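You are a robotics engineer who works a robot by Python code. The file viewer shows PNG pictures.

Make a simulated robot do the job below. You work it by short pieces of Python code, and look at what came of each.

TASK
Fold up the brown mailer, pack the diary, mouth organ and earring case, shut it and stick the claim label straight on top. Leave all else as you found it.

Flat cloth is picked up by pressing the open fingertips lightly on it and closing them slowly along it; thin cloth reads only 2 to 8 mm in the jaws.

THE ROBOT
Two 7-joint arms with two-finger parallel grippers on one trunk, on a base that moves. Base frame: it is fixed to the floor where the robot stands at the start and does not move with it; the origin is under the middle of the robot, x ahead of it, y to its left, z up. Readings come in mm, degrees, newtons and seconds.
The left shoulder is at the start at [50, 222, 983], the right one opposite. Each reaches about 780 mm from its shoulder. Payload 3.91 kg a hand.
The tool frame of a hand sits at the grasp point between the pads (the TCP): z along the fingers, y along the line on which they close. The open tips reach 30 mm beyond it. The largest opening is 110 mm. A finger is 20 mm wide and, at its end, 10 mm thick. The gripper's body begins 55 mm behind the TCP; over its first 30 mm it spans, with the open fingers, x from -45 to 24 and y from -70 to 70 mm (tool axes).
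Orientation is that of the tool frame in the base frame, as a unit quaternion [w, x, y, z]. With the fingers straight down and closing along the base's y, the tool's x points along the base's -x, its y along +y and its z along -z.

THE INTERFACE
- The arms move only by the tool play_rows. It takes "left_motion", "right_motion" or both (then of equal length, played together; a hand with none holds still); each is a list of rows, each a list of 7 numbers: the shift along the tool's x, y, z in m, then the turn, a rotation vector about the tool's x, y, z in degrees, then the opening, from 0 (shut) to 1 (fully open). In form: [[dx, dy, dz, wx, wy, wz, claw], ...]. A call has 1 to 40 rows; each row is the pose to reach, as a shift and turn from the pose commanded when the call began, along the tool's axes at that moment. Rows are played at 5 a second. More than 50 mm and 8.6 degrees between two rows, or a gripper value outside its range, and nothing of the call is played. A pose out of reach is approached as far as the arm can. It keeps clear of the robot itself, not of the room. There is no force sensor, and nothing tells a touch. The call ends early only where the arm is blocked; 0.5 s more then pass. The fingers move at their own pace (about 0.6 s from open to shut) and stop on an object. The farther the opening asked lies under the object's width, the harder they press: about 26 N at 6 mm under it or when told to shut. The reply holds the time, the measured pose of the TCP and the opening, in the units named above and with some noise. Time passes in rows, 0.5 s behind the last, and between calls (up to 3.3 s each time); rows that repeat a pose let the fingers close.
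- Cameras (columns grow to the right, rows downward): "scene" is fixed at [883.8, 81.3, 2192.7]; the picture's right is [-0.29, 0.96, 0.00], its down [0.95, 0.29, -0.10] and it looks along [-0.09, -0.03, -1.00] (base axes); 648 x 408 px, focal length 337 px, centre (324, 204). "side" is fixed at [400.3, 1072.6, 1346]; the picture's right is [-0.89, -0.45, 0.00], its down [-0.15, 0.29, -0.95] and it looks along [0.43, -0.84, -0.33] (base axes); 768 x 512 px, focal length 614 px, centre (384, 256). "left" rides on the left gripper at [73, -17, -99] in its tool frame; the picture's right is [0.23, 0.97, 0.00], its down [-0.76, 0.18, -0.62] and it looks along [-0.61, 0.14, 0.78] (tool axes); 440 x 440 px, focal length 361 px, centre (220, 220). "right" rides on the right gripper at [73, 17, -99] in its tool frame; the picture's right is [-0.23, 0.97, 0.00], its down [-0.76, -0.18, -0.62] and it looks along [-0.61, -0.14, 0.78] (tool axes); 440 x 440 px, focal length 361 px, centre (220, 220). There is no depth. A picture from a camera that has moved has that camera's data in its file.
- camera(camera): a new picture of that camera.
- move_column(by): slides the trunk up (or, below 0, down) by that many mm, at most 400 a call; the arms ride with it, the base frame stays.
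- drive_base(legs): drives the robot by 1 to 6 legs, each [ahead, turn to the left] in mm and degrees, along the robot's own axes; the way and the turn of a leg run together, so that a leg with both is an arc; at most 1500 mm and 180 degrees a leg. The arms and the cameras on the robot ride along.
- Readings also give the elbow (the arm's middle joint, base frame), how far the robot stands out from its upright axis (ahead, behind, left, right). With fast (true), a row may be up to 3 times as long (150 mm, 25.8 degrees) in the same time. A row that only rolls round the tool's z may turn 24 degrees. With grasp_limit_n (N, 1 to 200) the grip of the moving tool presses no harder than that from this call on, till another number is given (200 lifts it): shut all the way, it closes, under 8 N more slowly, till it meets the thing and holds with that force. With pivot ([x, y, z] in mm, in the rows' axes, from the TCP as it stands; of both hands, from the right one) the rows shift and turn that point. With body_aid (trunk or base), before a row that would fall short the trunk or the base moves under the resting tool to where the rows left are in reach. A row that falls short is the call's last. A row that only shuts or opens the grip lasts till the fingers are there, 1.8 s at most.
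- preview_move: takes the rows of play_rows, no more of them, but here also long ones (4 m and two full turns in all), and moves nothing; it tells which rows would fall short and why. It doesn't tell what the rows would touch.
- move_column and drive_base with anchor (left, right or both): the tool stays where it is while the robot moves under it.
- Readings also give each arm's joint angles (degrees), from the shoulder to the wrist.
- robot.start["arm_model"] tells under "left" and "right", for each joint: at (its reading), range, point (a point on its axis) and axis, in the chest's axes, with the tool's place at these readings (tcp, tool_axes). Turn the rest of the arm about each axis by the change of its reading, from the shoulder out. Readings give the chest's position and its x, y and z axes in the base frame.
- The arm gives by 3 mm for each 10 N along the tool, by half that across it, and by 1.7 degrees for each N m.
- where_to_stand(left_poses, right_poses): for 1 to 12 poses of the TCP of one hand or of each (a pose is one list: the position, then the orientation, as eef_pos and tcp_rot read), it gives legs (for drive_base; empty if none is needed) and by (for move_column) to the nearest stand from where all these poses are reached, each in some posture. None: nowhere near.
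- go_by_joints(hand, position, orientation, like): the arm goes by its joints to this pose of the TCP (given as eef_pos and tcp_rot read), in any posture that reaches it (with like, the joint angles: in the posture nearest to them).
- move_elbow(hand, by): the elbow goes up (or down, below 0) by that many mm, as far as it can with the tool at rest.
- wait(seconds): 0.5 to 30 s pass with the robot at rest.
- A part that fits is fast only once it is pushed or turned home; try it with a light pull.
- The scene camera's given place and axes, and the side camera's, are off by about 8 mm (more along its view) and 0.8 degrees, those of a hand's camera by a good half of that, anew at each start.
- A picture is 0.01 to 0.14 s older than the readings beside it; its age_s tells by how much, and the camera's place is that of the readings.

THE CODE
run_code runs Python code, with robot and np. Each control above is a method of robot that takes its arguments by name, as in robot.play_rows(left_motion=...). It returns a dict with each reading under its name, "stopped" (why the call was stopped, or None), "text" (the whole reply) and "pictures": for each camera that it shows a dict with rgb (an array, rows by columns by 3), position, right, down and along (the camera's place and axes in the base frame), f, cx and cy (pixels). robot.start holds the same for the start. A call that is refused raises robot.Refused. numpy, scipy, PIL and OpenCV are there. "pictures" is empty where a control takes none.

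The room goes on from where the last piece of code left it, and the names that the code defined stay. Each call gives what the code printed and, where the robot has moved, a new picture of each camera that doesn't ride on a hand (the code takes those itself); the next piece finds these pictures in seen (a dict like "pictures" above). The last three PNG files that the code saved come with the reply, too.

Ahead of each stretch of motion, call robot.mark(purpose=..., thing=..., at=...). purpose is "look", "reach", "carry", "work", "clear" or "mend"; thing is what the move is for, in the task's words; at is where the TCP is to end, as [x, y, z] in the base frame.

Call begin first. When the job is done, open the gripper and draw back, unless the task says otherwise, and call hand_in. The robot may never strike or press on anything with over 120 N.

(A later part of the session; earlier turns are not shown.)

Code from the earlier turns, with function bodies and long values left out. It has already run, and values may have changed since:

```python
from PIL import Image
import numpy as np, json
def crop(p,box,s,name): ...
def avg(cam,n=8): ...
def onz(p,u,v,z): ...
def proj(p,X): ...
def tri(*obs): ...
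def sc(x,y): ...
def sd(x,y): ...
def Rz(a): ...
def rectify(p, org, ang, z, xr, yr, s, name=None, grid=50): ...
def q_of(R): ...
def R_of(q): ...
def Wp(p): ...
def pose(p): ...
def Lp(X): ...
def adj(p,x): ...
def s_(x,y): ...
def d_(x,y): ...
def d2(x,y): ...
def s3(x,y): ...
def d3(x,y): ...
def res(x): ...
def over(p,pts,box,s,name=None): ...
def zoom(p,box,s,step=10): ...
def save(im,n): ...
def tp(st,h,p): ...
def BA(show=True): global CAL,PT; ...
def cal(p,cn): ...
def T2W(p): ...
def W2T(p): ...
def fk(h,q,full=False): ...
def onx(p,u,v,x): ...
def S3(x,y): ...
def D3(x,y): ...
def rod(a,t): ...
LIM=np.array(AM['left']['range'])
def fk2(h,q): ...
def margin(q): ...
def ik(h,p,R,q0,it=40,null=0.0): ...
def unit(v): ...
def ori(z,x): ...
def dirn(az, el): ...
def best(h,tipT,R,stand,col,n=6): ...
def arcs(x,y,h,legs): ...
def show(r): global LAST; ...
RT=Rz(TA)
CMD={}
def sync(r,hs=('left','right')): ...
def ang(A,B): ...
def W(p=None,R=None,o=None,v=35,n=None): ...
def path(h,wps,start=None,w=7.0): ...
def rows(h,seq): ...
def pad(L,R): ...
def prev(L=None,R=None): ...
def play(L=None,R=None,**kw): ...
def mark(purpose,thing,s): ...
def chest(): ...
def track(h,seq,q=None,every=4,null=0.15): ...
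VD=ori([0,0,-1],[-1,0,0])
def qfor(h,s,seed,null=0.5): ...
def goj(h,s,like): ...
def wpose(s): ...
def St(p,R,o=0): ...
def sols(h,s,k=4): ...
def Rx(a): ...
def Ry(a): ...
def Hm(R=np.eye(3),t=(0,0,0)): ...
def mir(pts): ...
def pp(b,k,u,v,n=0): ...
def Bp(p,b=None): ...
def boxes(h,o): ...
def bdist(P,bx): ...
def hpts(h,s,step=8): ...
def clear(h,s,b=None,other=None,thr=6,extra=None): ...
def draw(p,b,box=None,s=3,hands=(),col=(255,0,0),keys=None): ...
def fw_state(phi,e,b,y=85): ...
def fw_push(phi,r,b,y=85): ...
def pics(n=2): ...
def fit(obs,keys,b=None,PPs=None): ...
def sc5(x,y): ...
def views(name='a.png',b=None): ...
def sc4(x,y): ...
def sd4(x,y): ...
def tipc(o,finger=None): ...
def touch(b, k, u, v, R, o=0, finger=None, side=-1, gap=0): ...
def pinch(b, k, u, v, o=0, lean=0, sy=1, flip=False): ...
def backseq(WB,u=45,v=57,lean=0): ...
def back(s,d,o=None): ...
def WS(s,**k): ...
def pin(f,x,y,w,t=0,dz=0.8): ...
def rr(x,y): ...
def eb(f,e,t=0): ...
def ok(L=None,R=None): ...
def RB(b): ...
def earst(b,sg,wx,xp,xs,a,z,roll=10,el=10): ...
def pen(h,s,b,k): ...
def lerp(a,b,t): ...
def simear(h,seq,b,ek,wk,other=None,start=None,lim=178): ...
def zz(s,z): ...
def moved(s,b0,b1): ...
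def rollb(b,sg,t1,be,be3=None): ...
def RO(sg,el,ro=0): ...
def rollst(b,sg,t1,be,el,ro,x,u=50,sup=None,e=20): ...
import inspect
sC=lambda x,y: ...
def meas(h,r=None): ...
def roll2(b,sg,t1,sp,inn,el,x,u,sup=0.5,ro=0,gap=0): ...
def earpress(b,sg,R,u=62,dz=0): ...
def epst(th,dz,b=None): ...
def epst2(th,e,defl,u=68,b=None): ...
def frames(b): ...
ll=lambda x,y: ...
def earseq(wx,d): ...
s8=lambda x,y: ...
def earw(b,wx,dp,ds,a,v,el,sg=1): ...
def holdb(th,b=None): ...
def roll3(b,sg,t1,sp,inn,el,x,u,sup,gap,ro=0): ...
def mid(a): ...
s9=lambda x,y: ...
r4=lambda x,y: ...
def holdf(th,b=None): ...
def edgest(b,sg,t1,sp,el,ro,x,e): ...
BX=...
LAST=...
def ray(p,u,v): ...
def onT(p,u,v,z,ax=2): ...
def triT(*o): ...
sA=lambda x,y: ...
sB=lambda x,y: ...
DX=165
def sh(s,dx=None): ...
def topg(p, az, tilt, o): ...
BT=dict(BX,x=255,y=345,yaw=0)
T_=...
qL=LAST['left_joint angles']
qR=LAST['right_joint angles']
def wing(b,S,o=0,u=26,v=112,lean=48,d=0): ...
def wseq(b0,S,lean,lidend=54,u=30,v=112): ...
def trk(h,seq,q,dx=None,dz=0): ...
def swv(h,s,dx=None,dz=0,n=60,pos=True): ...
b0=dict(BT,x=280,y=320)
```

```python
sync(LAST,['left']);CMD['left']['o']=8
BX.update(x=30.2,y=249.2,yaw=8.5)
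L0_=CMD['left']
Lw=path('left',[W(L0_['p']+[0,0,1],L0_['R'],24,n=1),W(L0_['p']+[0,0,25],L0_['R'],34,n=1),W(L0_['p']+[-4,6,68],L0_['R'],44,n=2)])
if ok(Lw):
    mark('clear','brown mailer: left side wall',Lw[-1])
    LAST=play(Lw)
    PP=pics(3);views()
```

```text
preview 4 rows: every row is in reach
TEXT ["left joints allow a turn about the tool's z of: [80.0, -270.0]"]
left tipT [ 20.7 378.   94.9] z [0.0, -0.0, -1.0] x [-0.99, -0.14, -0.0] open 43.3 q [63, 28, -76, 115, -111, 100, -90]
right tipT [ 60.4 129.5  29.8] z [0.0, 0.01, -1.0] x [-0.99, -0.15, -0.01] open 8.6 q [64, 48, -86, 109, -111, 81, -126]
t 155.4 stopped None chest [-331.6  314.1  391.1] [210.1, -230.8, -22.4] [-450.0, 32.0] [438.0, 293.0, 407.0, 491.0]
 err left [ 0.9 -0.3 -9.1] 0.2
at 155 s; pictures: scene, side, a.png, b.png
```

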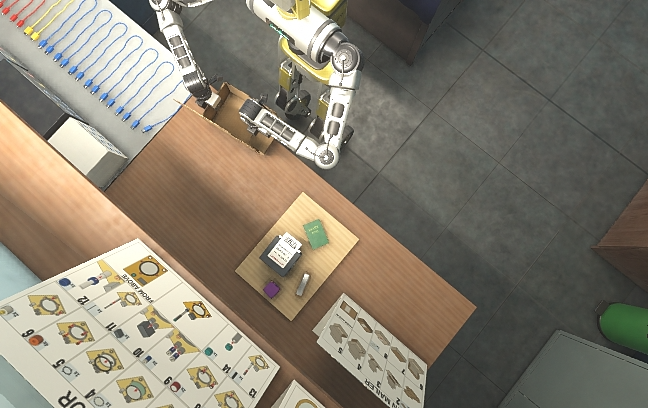

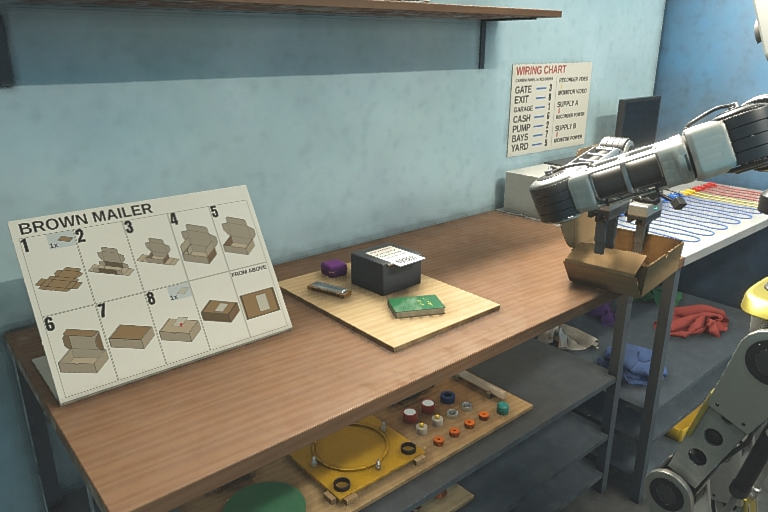

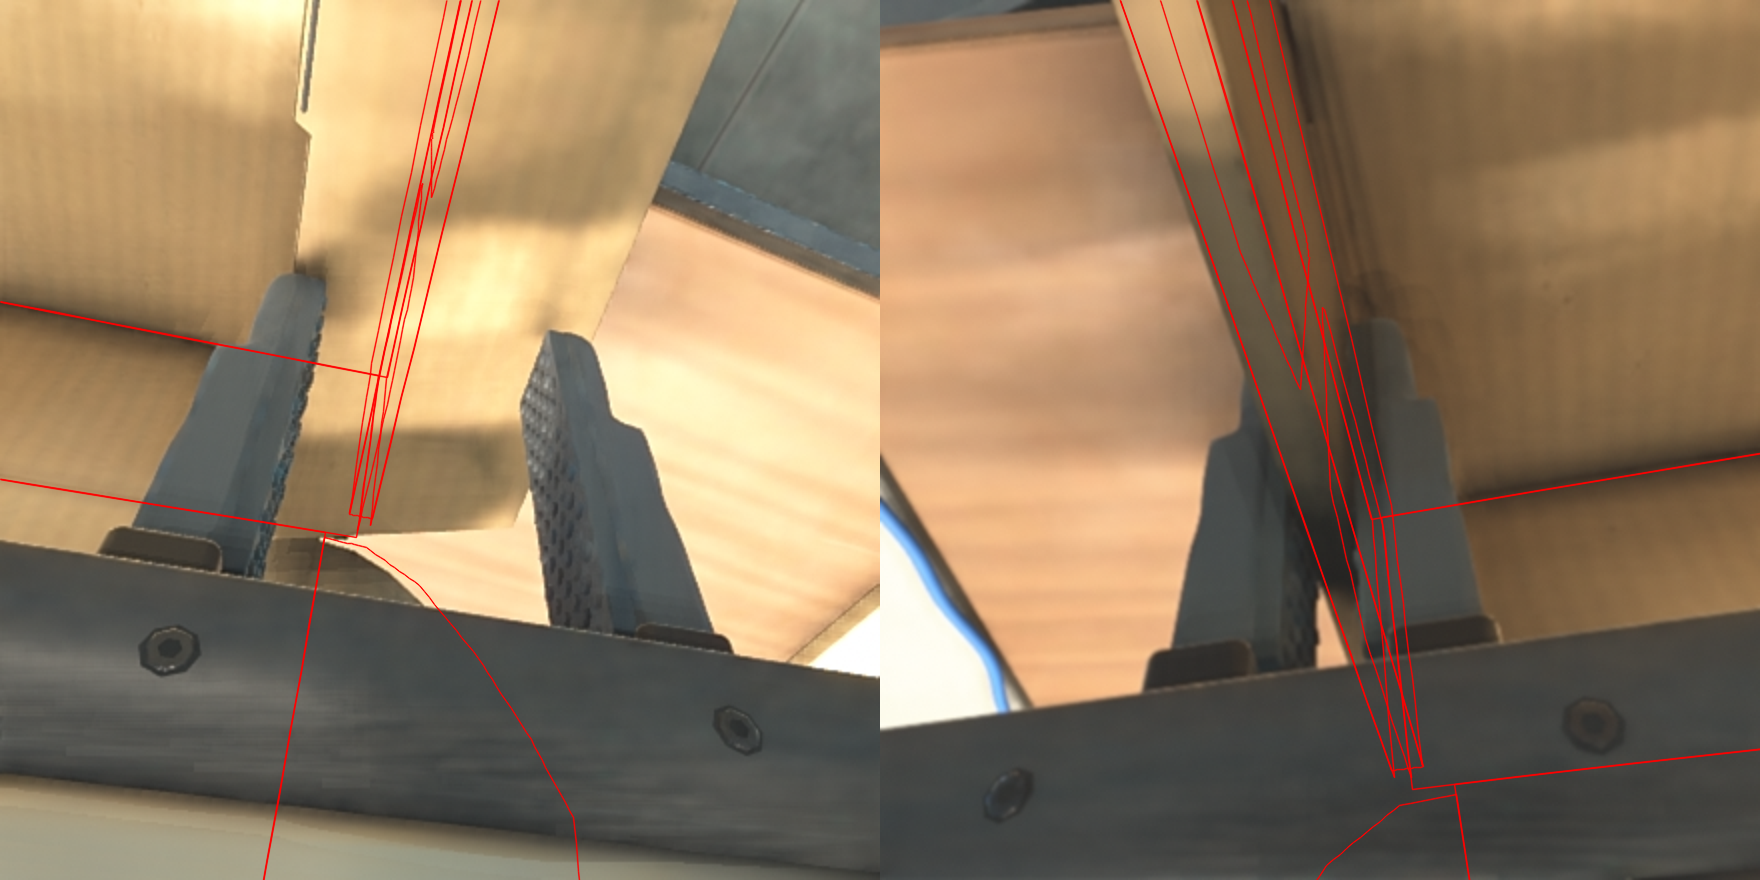

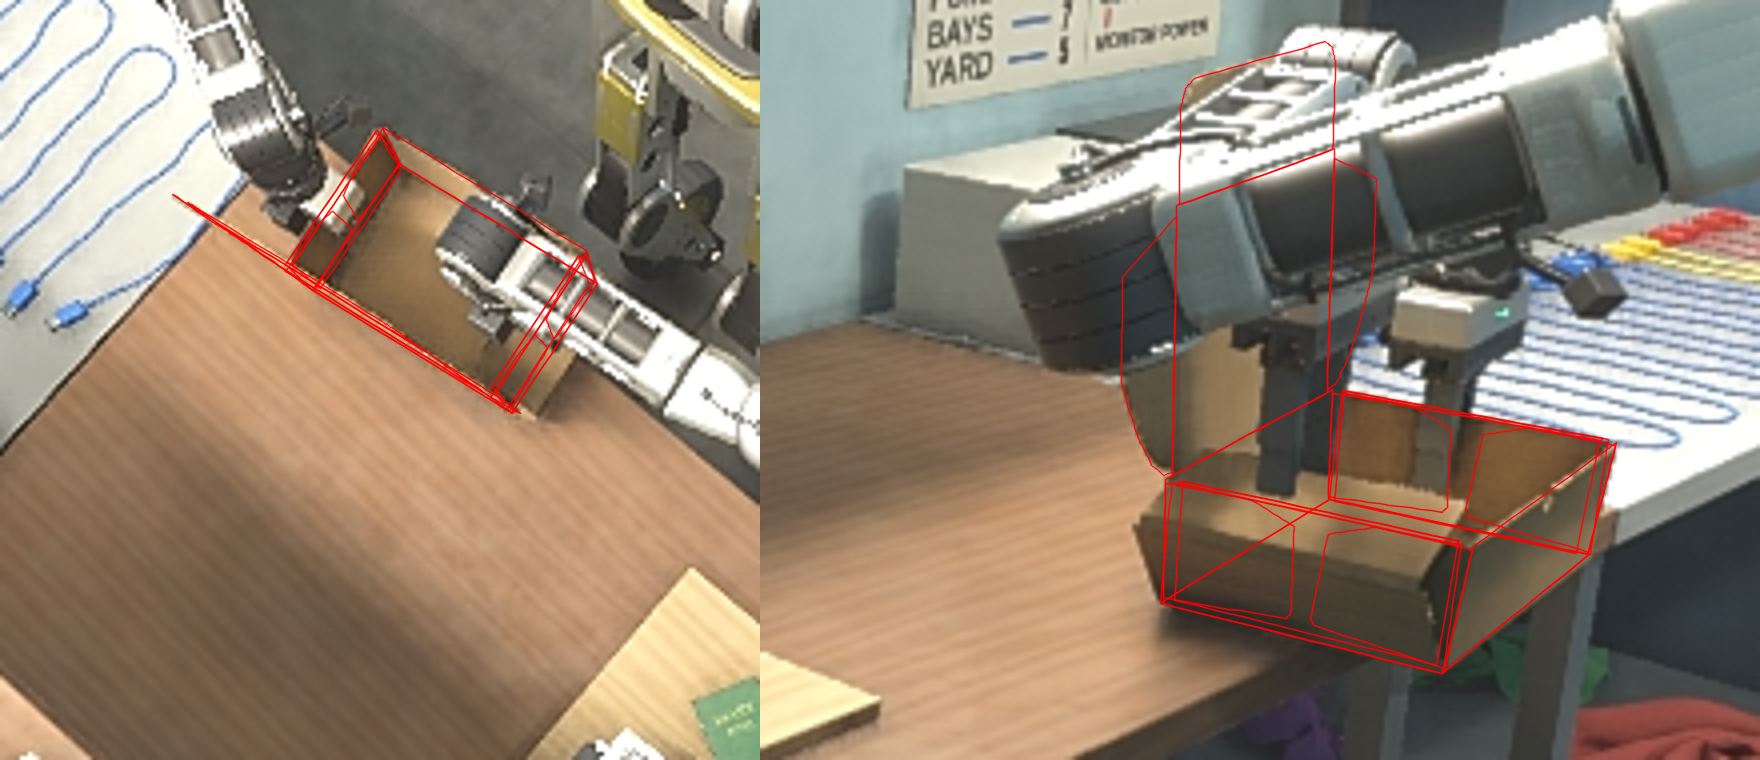

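```python
PP=pics(8)
save(draw(PP['side'],None,(555,225,690,305),12),'a.png');save(draw(PP['left'],None,(100,0,400,300),4),'b.png')
im2=draw(PP['right'],None,(100,0,300,340),4).astype(float);save(np.clip(255*(im2/255)**0.7,0,255).astype(np.uint8),'c.png')
```

```text
at 155 s; pictures: a.png, b.png, c.png
```

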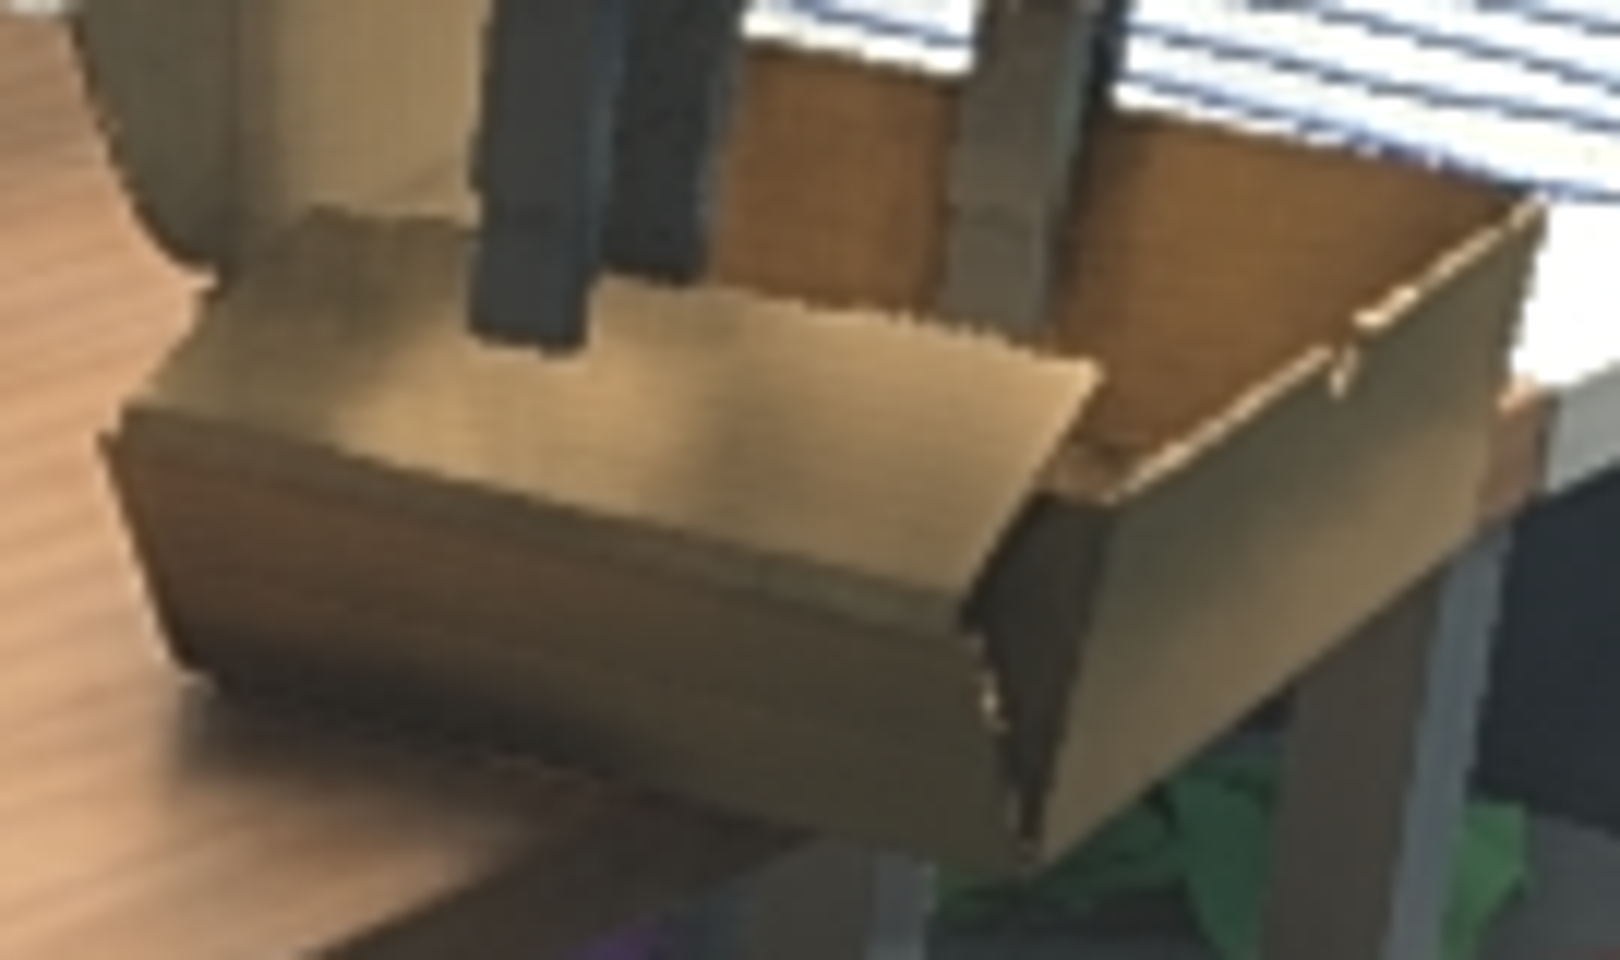

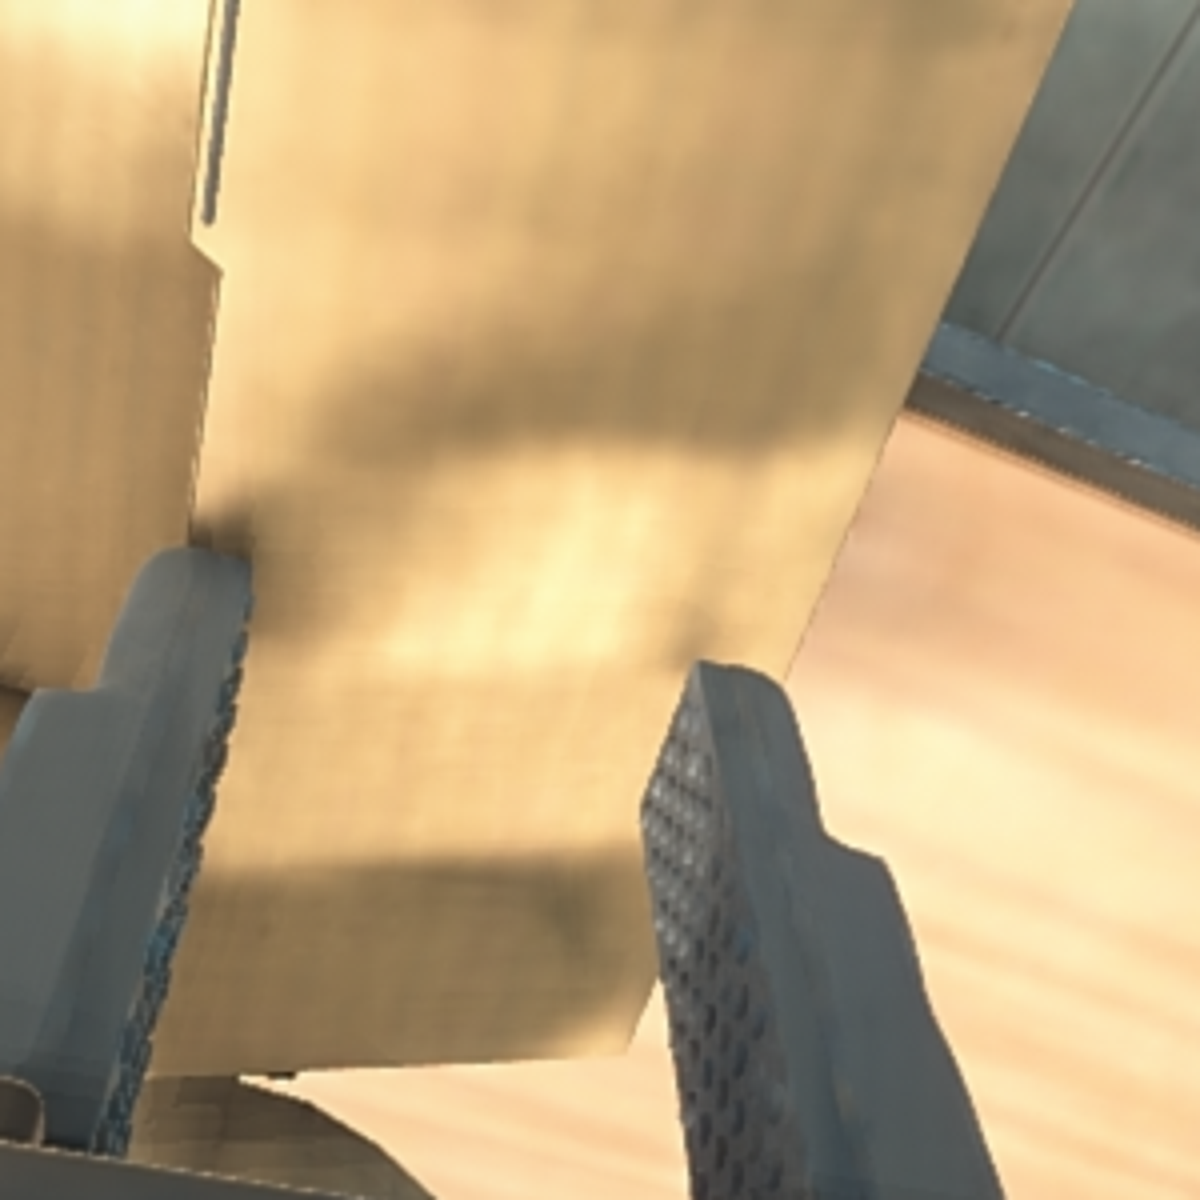

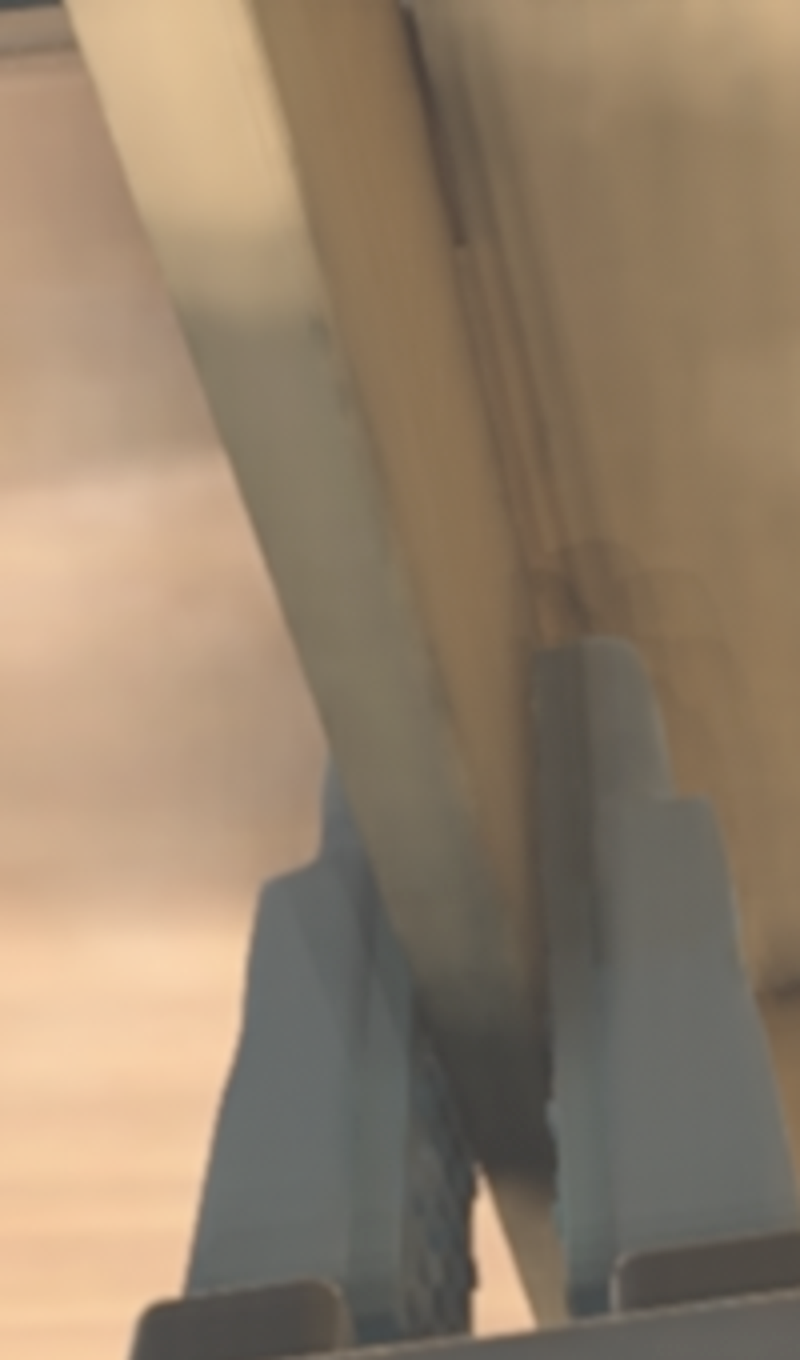

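```python
P0=PP['right']
s=zz(CMD['right'],13.0)
Rw=path('right',[WS(s,n=3),WS(s,n=1)])
if ok(None,Rw):
    mark('work','brown mailer: right tabs',Rw[-1])
    LAST=play(None,Rw)
PP=pics(8)
def gam(im,g=0.7): return np.clip(255*(im/255.)**g,0,255).astype(np.uint8)
save(gam(np.hstack([draw(P0,None,(100,0,300,340),4),draw(PP['right'],None,(100,0,300,340),4)])),'c.png')
```

```text
preview 4 rows: every row is in reach
TEXT ["right joints allow a turn about the tool's z of: [330.0, -50.0]"]
left tipT [ 17.5 376.7  96.8] z [0.0, -0.0, -1.0] x [-0.99, -0.14, -0.0] open 43.3 q [63, 28, -76, 115, -112, 100, -90]
right tipT [ 60.4 129.6  28. ] z [0.01, 0.0, -1.0] x [-0.99, -0.15, -0.01] open 8.6 q [64, 48, -86, 109, -112, 81, -126]
t 156.3 stopped None chest [-333.2  313.5  392. ] [210.0, -230.8, -22.4] [-450.0, 32.0] [438.0, 293.0, 406.0, 489.0]
 err right [ 1.6  1.5 15. ] 0.5
at 156 s; pictures: scene, side, c.png
```

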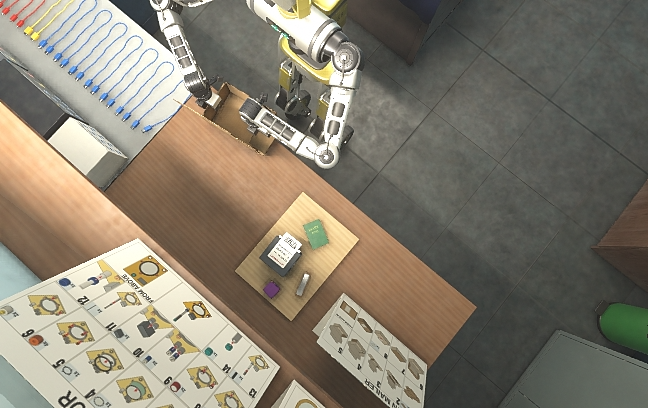

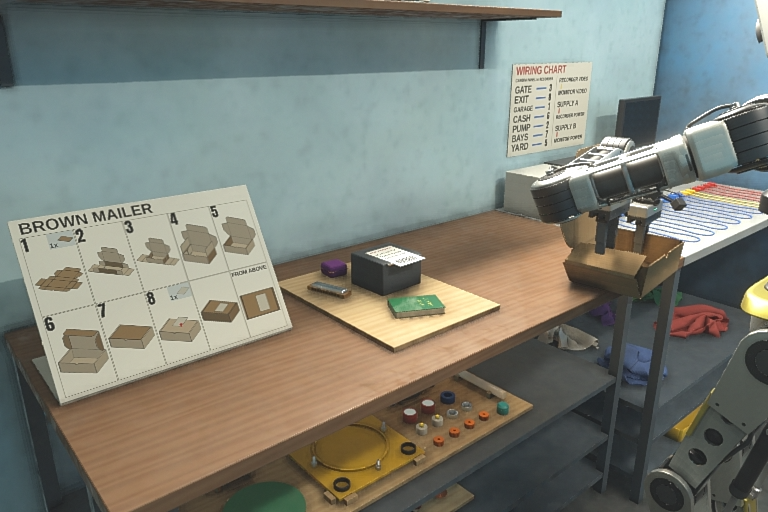

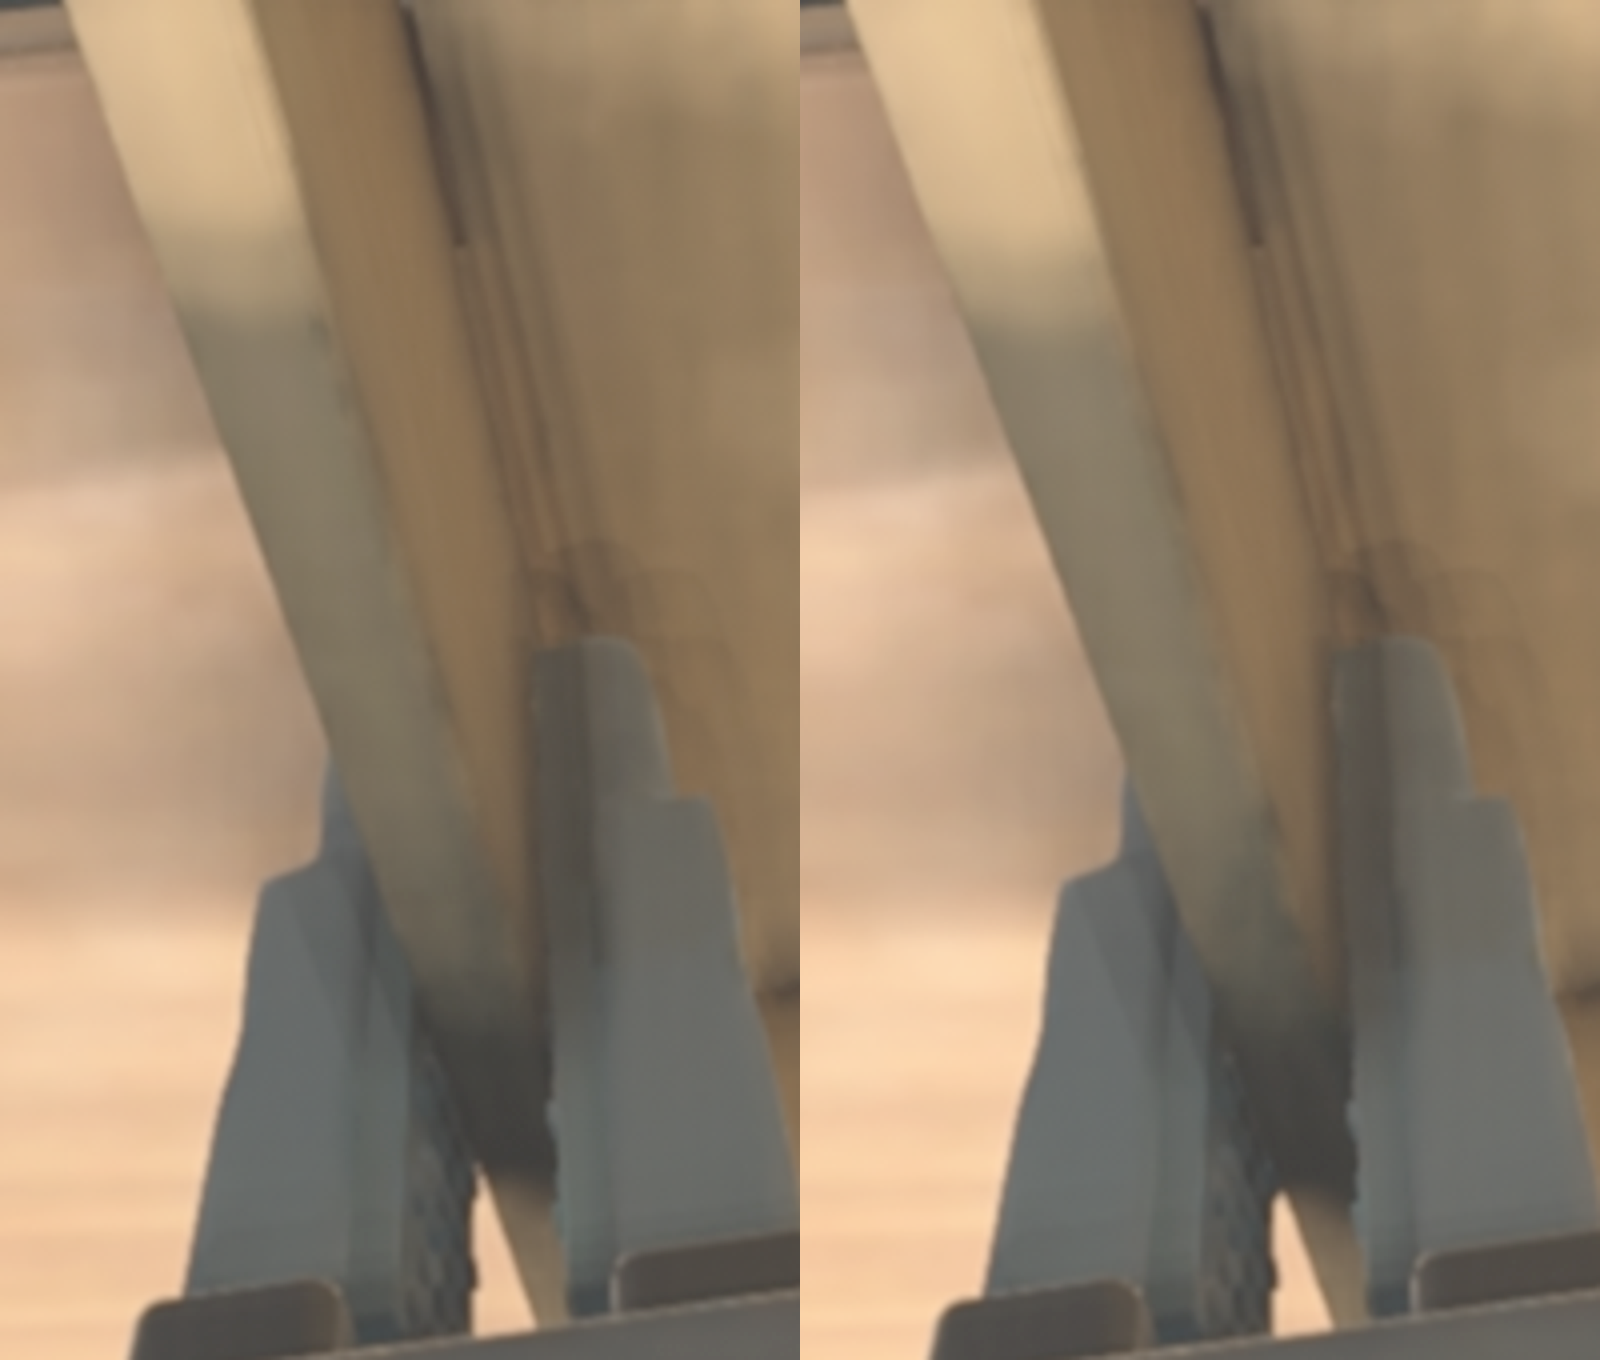

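```python
s=dict(zz(CMD['right'],27.5))
s2=dict(s,o=17,p=s['p']+RB(BX)@[0,4.5,0])
Rw=path('right',[WS(s,n=2),WS(s2,n=2)])
if ok(None,Rw):
    mark('work','brown mailer: right tabs, light check',Rw[-1])
    LAST=play(None,Rw)
P0=PP['right'];PP=pics(8)
save(gam(np.hstack([draw(P0,None,(100,0,300,340),4),draw(PP['right'],None,(100,0,300,340),4)])),'c.png')
```

```text
preview 4 rows: every row is in reach
TEXT ["right joints allow a turn about the tool's z of: [320.0, -50.0]"]
left tipT [ 20.8 376.2  95.1] z [0.0, -0.0, -1.0] x [-0.99, -0.14, -0.0] open 43.3 q [63, 28, -76, 115, -111, 100, -90]
right tipT [ 59.9 131.1  27.5] z [-0.0, 0.01, -1.0] x [-0.99, -0.15, 0.0] open 17.8 q [64, 48, -86, 110, -112, 81, -126]
t 157.6 stopped None chest [-330.3  313.9  390.3] [210.1, -230.8, -22.4] [-450.0, 32.0] [436.0, 293.0, 406.0, 490.0]
 err right [ 1.8 -1.5  0. ] 0.5
at 158 s; pictures: scene, side, c.png
```

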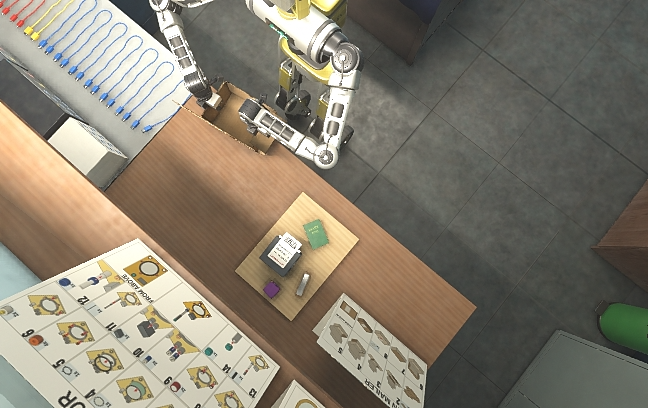

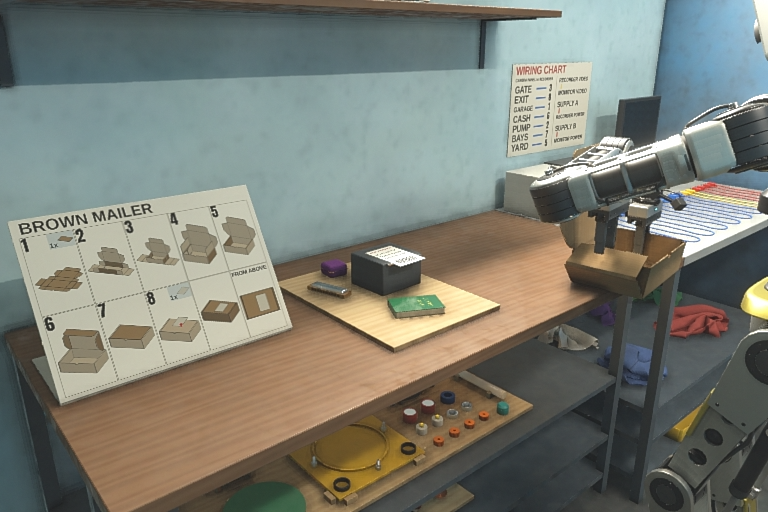

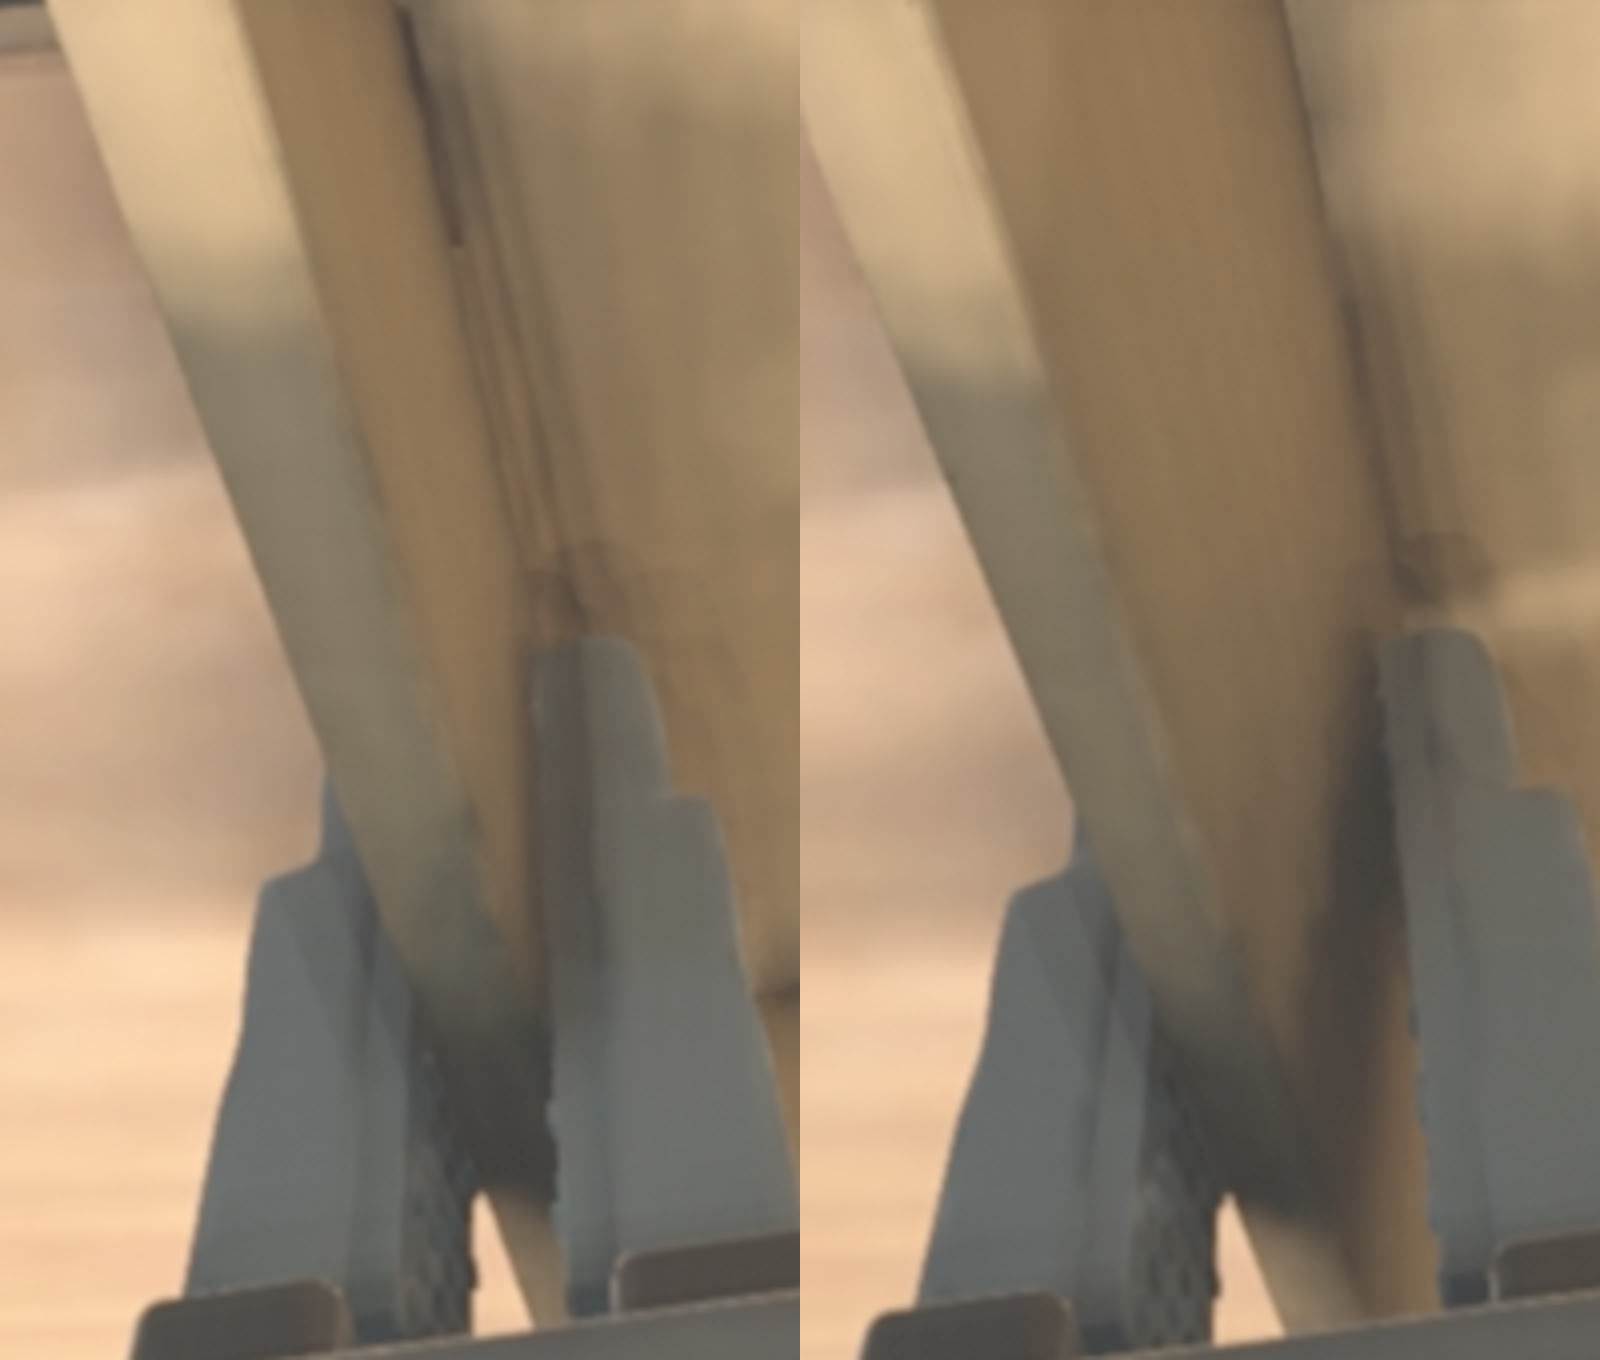

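```python
import inspect
print(BX)
print(CMD)
PP=pics(3); views()
```

```text
{'x': 30.2, 'y': 249.2, 'z': 3.6, 'yaw': 8.5, 'tilt': 0, 'front': 85.5, 'back': 85.5, 'lid': -0.48447851442953743, 'flap': 0.0, 'eFL': 90, 'eFR': 90, 'eBL': 90, 'eBR': 90, 'wL': 0.0, 'wR': 1.6349221716922242, 'outL': 90, 'spL': 90, 'inL': 90, 'outR': 90, 'spR': 90, 'inR': 90, 'roll': 0.0}
{'left': {'p': array([ 19.8, 378.3, 104. ]), 'R': array([[-1. , -0.1, -0. ],
       [-0.1,  1. , -0. ],
       [ 0. , -0. , -1. ]]), 'o': np.float64(44.0)}, 'right': {'p': array([ 58.2, 132.6,  27.5]), 'R': array([[-1. , -0.1, -0. ],
       [-0.1,  1. ,  0. ],
       [ 0. ,  0. , -1. ]]), 'o': np.float64(17.0)}}
at 158 s; pictures: a.png, b.png
```

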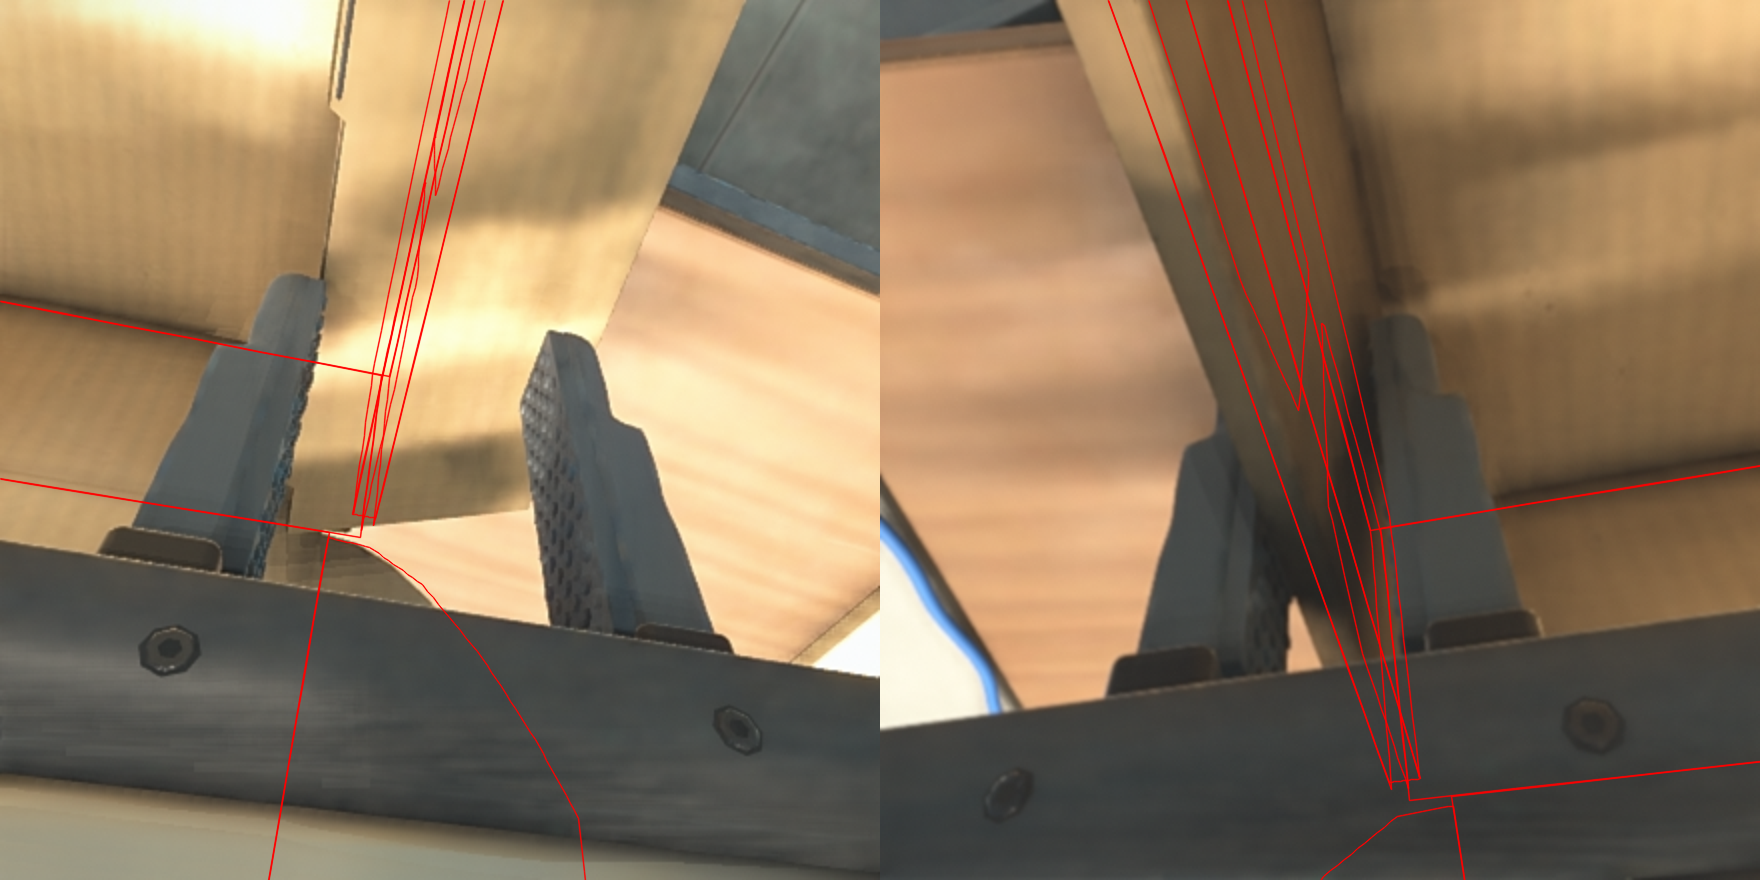

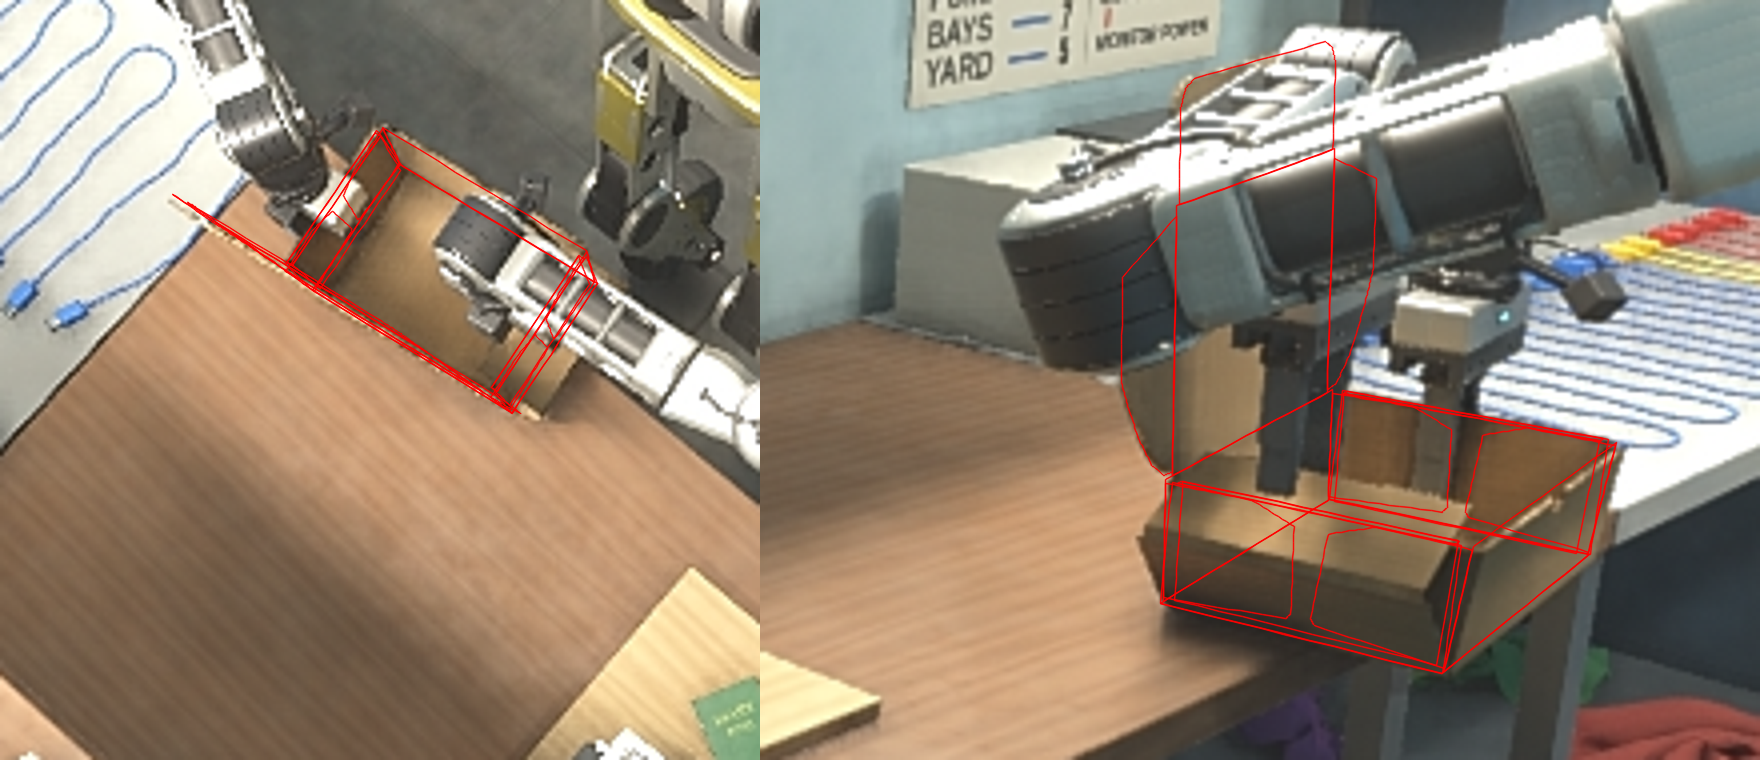

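```python
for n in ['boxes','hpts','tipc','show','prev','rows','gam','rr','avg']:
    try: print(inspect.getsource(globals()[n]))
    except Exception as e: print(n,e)
r=robot.camera(camera='right');print(r['text'])
for h in('left','right'):
    m=meas(h,r);print(h,m['p'],CMD[h]['p'])
save(np.array(Image.fromarray(gam(PP['right']['rgb'],0.55) if False else (255*(PP['right']['rgb']/255.)**0.55).astype(np.uint8)).crop((130,0,350,330)).resize((880,1320),Image.BICUBIC)),'a.png')
```

```text
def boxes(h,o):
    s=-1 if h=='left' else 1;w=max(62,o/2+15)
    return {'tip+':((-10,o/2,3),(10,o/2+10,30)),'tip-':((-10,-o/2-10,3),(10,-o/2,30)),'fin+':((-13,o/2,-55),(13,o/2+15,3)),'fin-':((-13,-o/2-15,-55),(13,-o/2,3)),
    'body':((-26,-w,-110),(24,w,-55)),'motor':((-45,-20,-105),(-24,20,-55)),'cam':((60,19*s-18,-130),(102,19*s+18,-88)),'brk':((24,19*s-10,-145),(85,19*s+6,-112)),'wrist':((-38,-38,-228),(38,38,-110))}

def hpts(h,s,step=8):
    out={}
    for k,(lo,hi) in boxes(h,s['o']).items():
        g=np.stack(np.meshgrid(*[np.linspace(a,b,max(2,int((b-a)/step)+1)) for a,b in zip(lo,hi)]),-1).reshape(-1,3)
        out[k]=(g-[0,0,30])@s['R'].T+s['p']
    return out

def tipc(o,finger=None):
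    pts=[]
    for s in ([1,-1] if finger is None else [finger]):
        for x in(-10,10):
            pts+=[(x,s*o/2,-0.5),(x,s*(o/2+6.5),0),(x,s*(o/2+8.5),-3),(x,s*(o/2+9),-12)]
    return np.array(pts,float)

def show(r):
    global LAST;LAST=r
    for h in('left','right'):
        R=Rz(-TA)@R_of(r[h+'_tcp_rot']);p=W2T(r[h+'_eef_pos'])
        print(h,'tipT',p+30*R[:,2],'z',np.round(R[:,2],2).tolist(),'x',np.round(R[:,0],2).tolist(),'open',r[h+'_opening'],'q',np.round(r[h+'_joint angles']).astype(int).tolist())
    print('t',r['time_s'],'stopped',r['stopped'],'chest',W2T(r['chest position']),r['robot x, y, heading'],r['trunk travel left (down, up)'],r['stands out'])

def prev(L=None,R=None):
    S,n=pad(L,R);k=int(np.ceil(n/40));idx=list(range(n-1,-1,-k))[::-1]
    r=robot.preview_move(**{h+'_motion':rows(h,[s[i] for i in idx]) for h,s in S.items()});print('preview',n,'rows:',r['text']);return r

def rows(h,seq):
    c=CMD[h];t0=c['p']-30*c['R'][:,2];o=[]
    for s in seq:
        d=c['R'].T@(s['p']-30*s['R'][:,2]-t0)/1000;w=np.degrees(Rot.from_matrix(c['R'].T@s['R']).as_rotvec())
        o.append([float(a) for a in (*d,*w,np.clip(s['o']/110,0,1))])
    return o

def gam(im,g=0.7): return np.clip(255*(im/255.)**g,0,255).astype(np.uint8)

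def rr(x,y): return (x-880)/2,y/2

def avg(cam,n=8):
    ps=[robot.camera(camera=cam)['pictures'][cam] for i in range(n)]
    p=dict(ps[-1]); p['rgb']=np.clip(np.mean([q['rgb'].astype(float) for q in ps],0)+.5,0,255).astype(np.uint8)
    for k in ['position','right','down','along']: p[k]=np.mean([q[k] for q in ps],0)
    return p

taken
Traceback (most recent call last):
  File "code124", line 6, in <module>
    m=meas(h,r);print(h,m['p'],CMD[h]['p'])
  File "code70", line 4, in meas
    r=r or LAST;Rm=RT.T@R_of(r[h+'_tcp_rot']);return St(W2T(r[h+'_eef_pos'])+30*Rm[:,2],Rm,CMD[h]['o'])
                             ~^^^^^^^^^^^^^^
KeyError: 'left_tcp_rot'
at 158 s; pictures: none, as the robot has not moved
```

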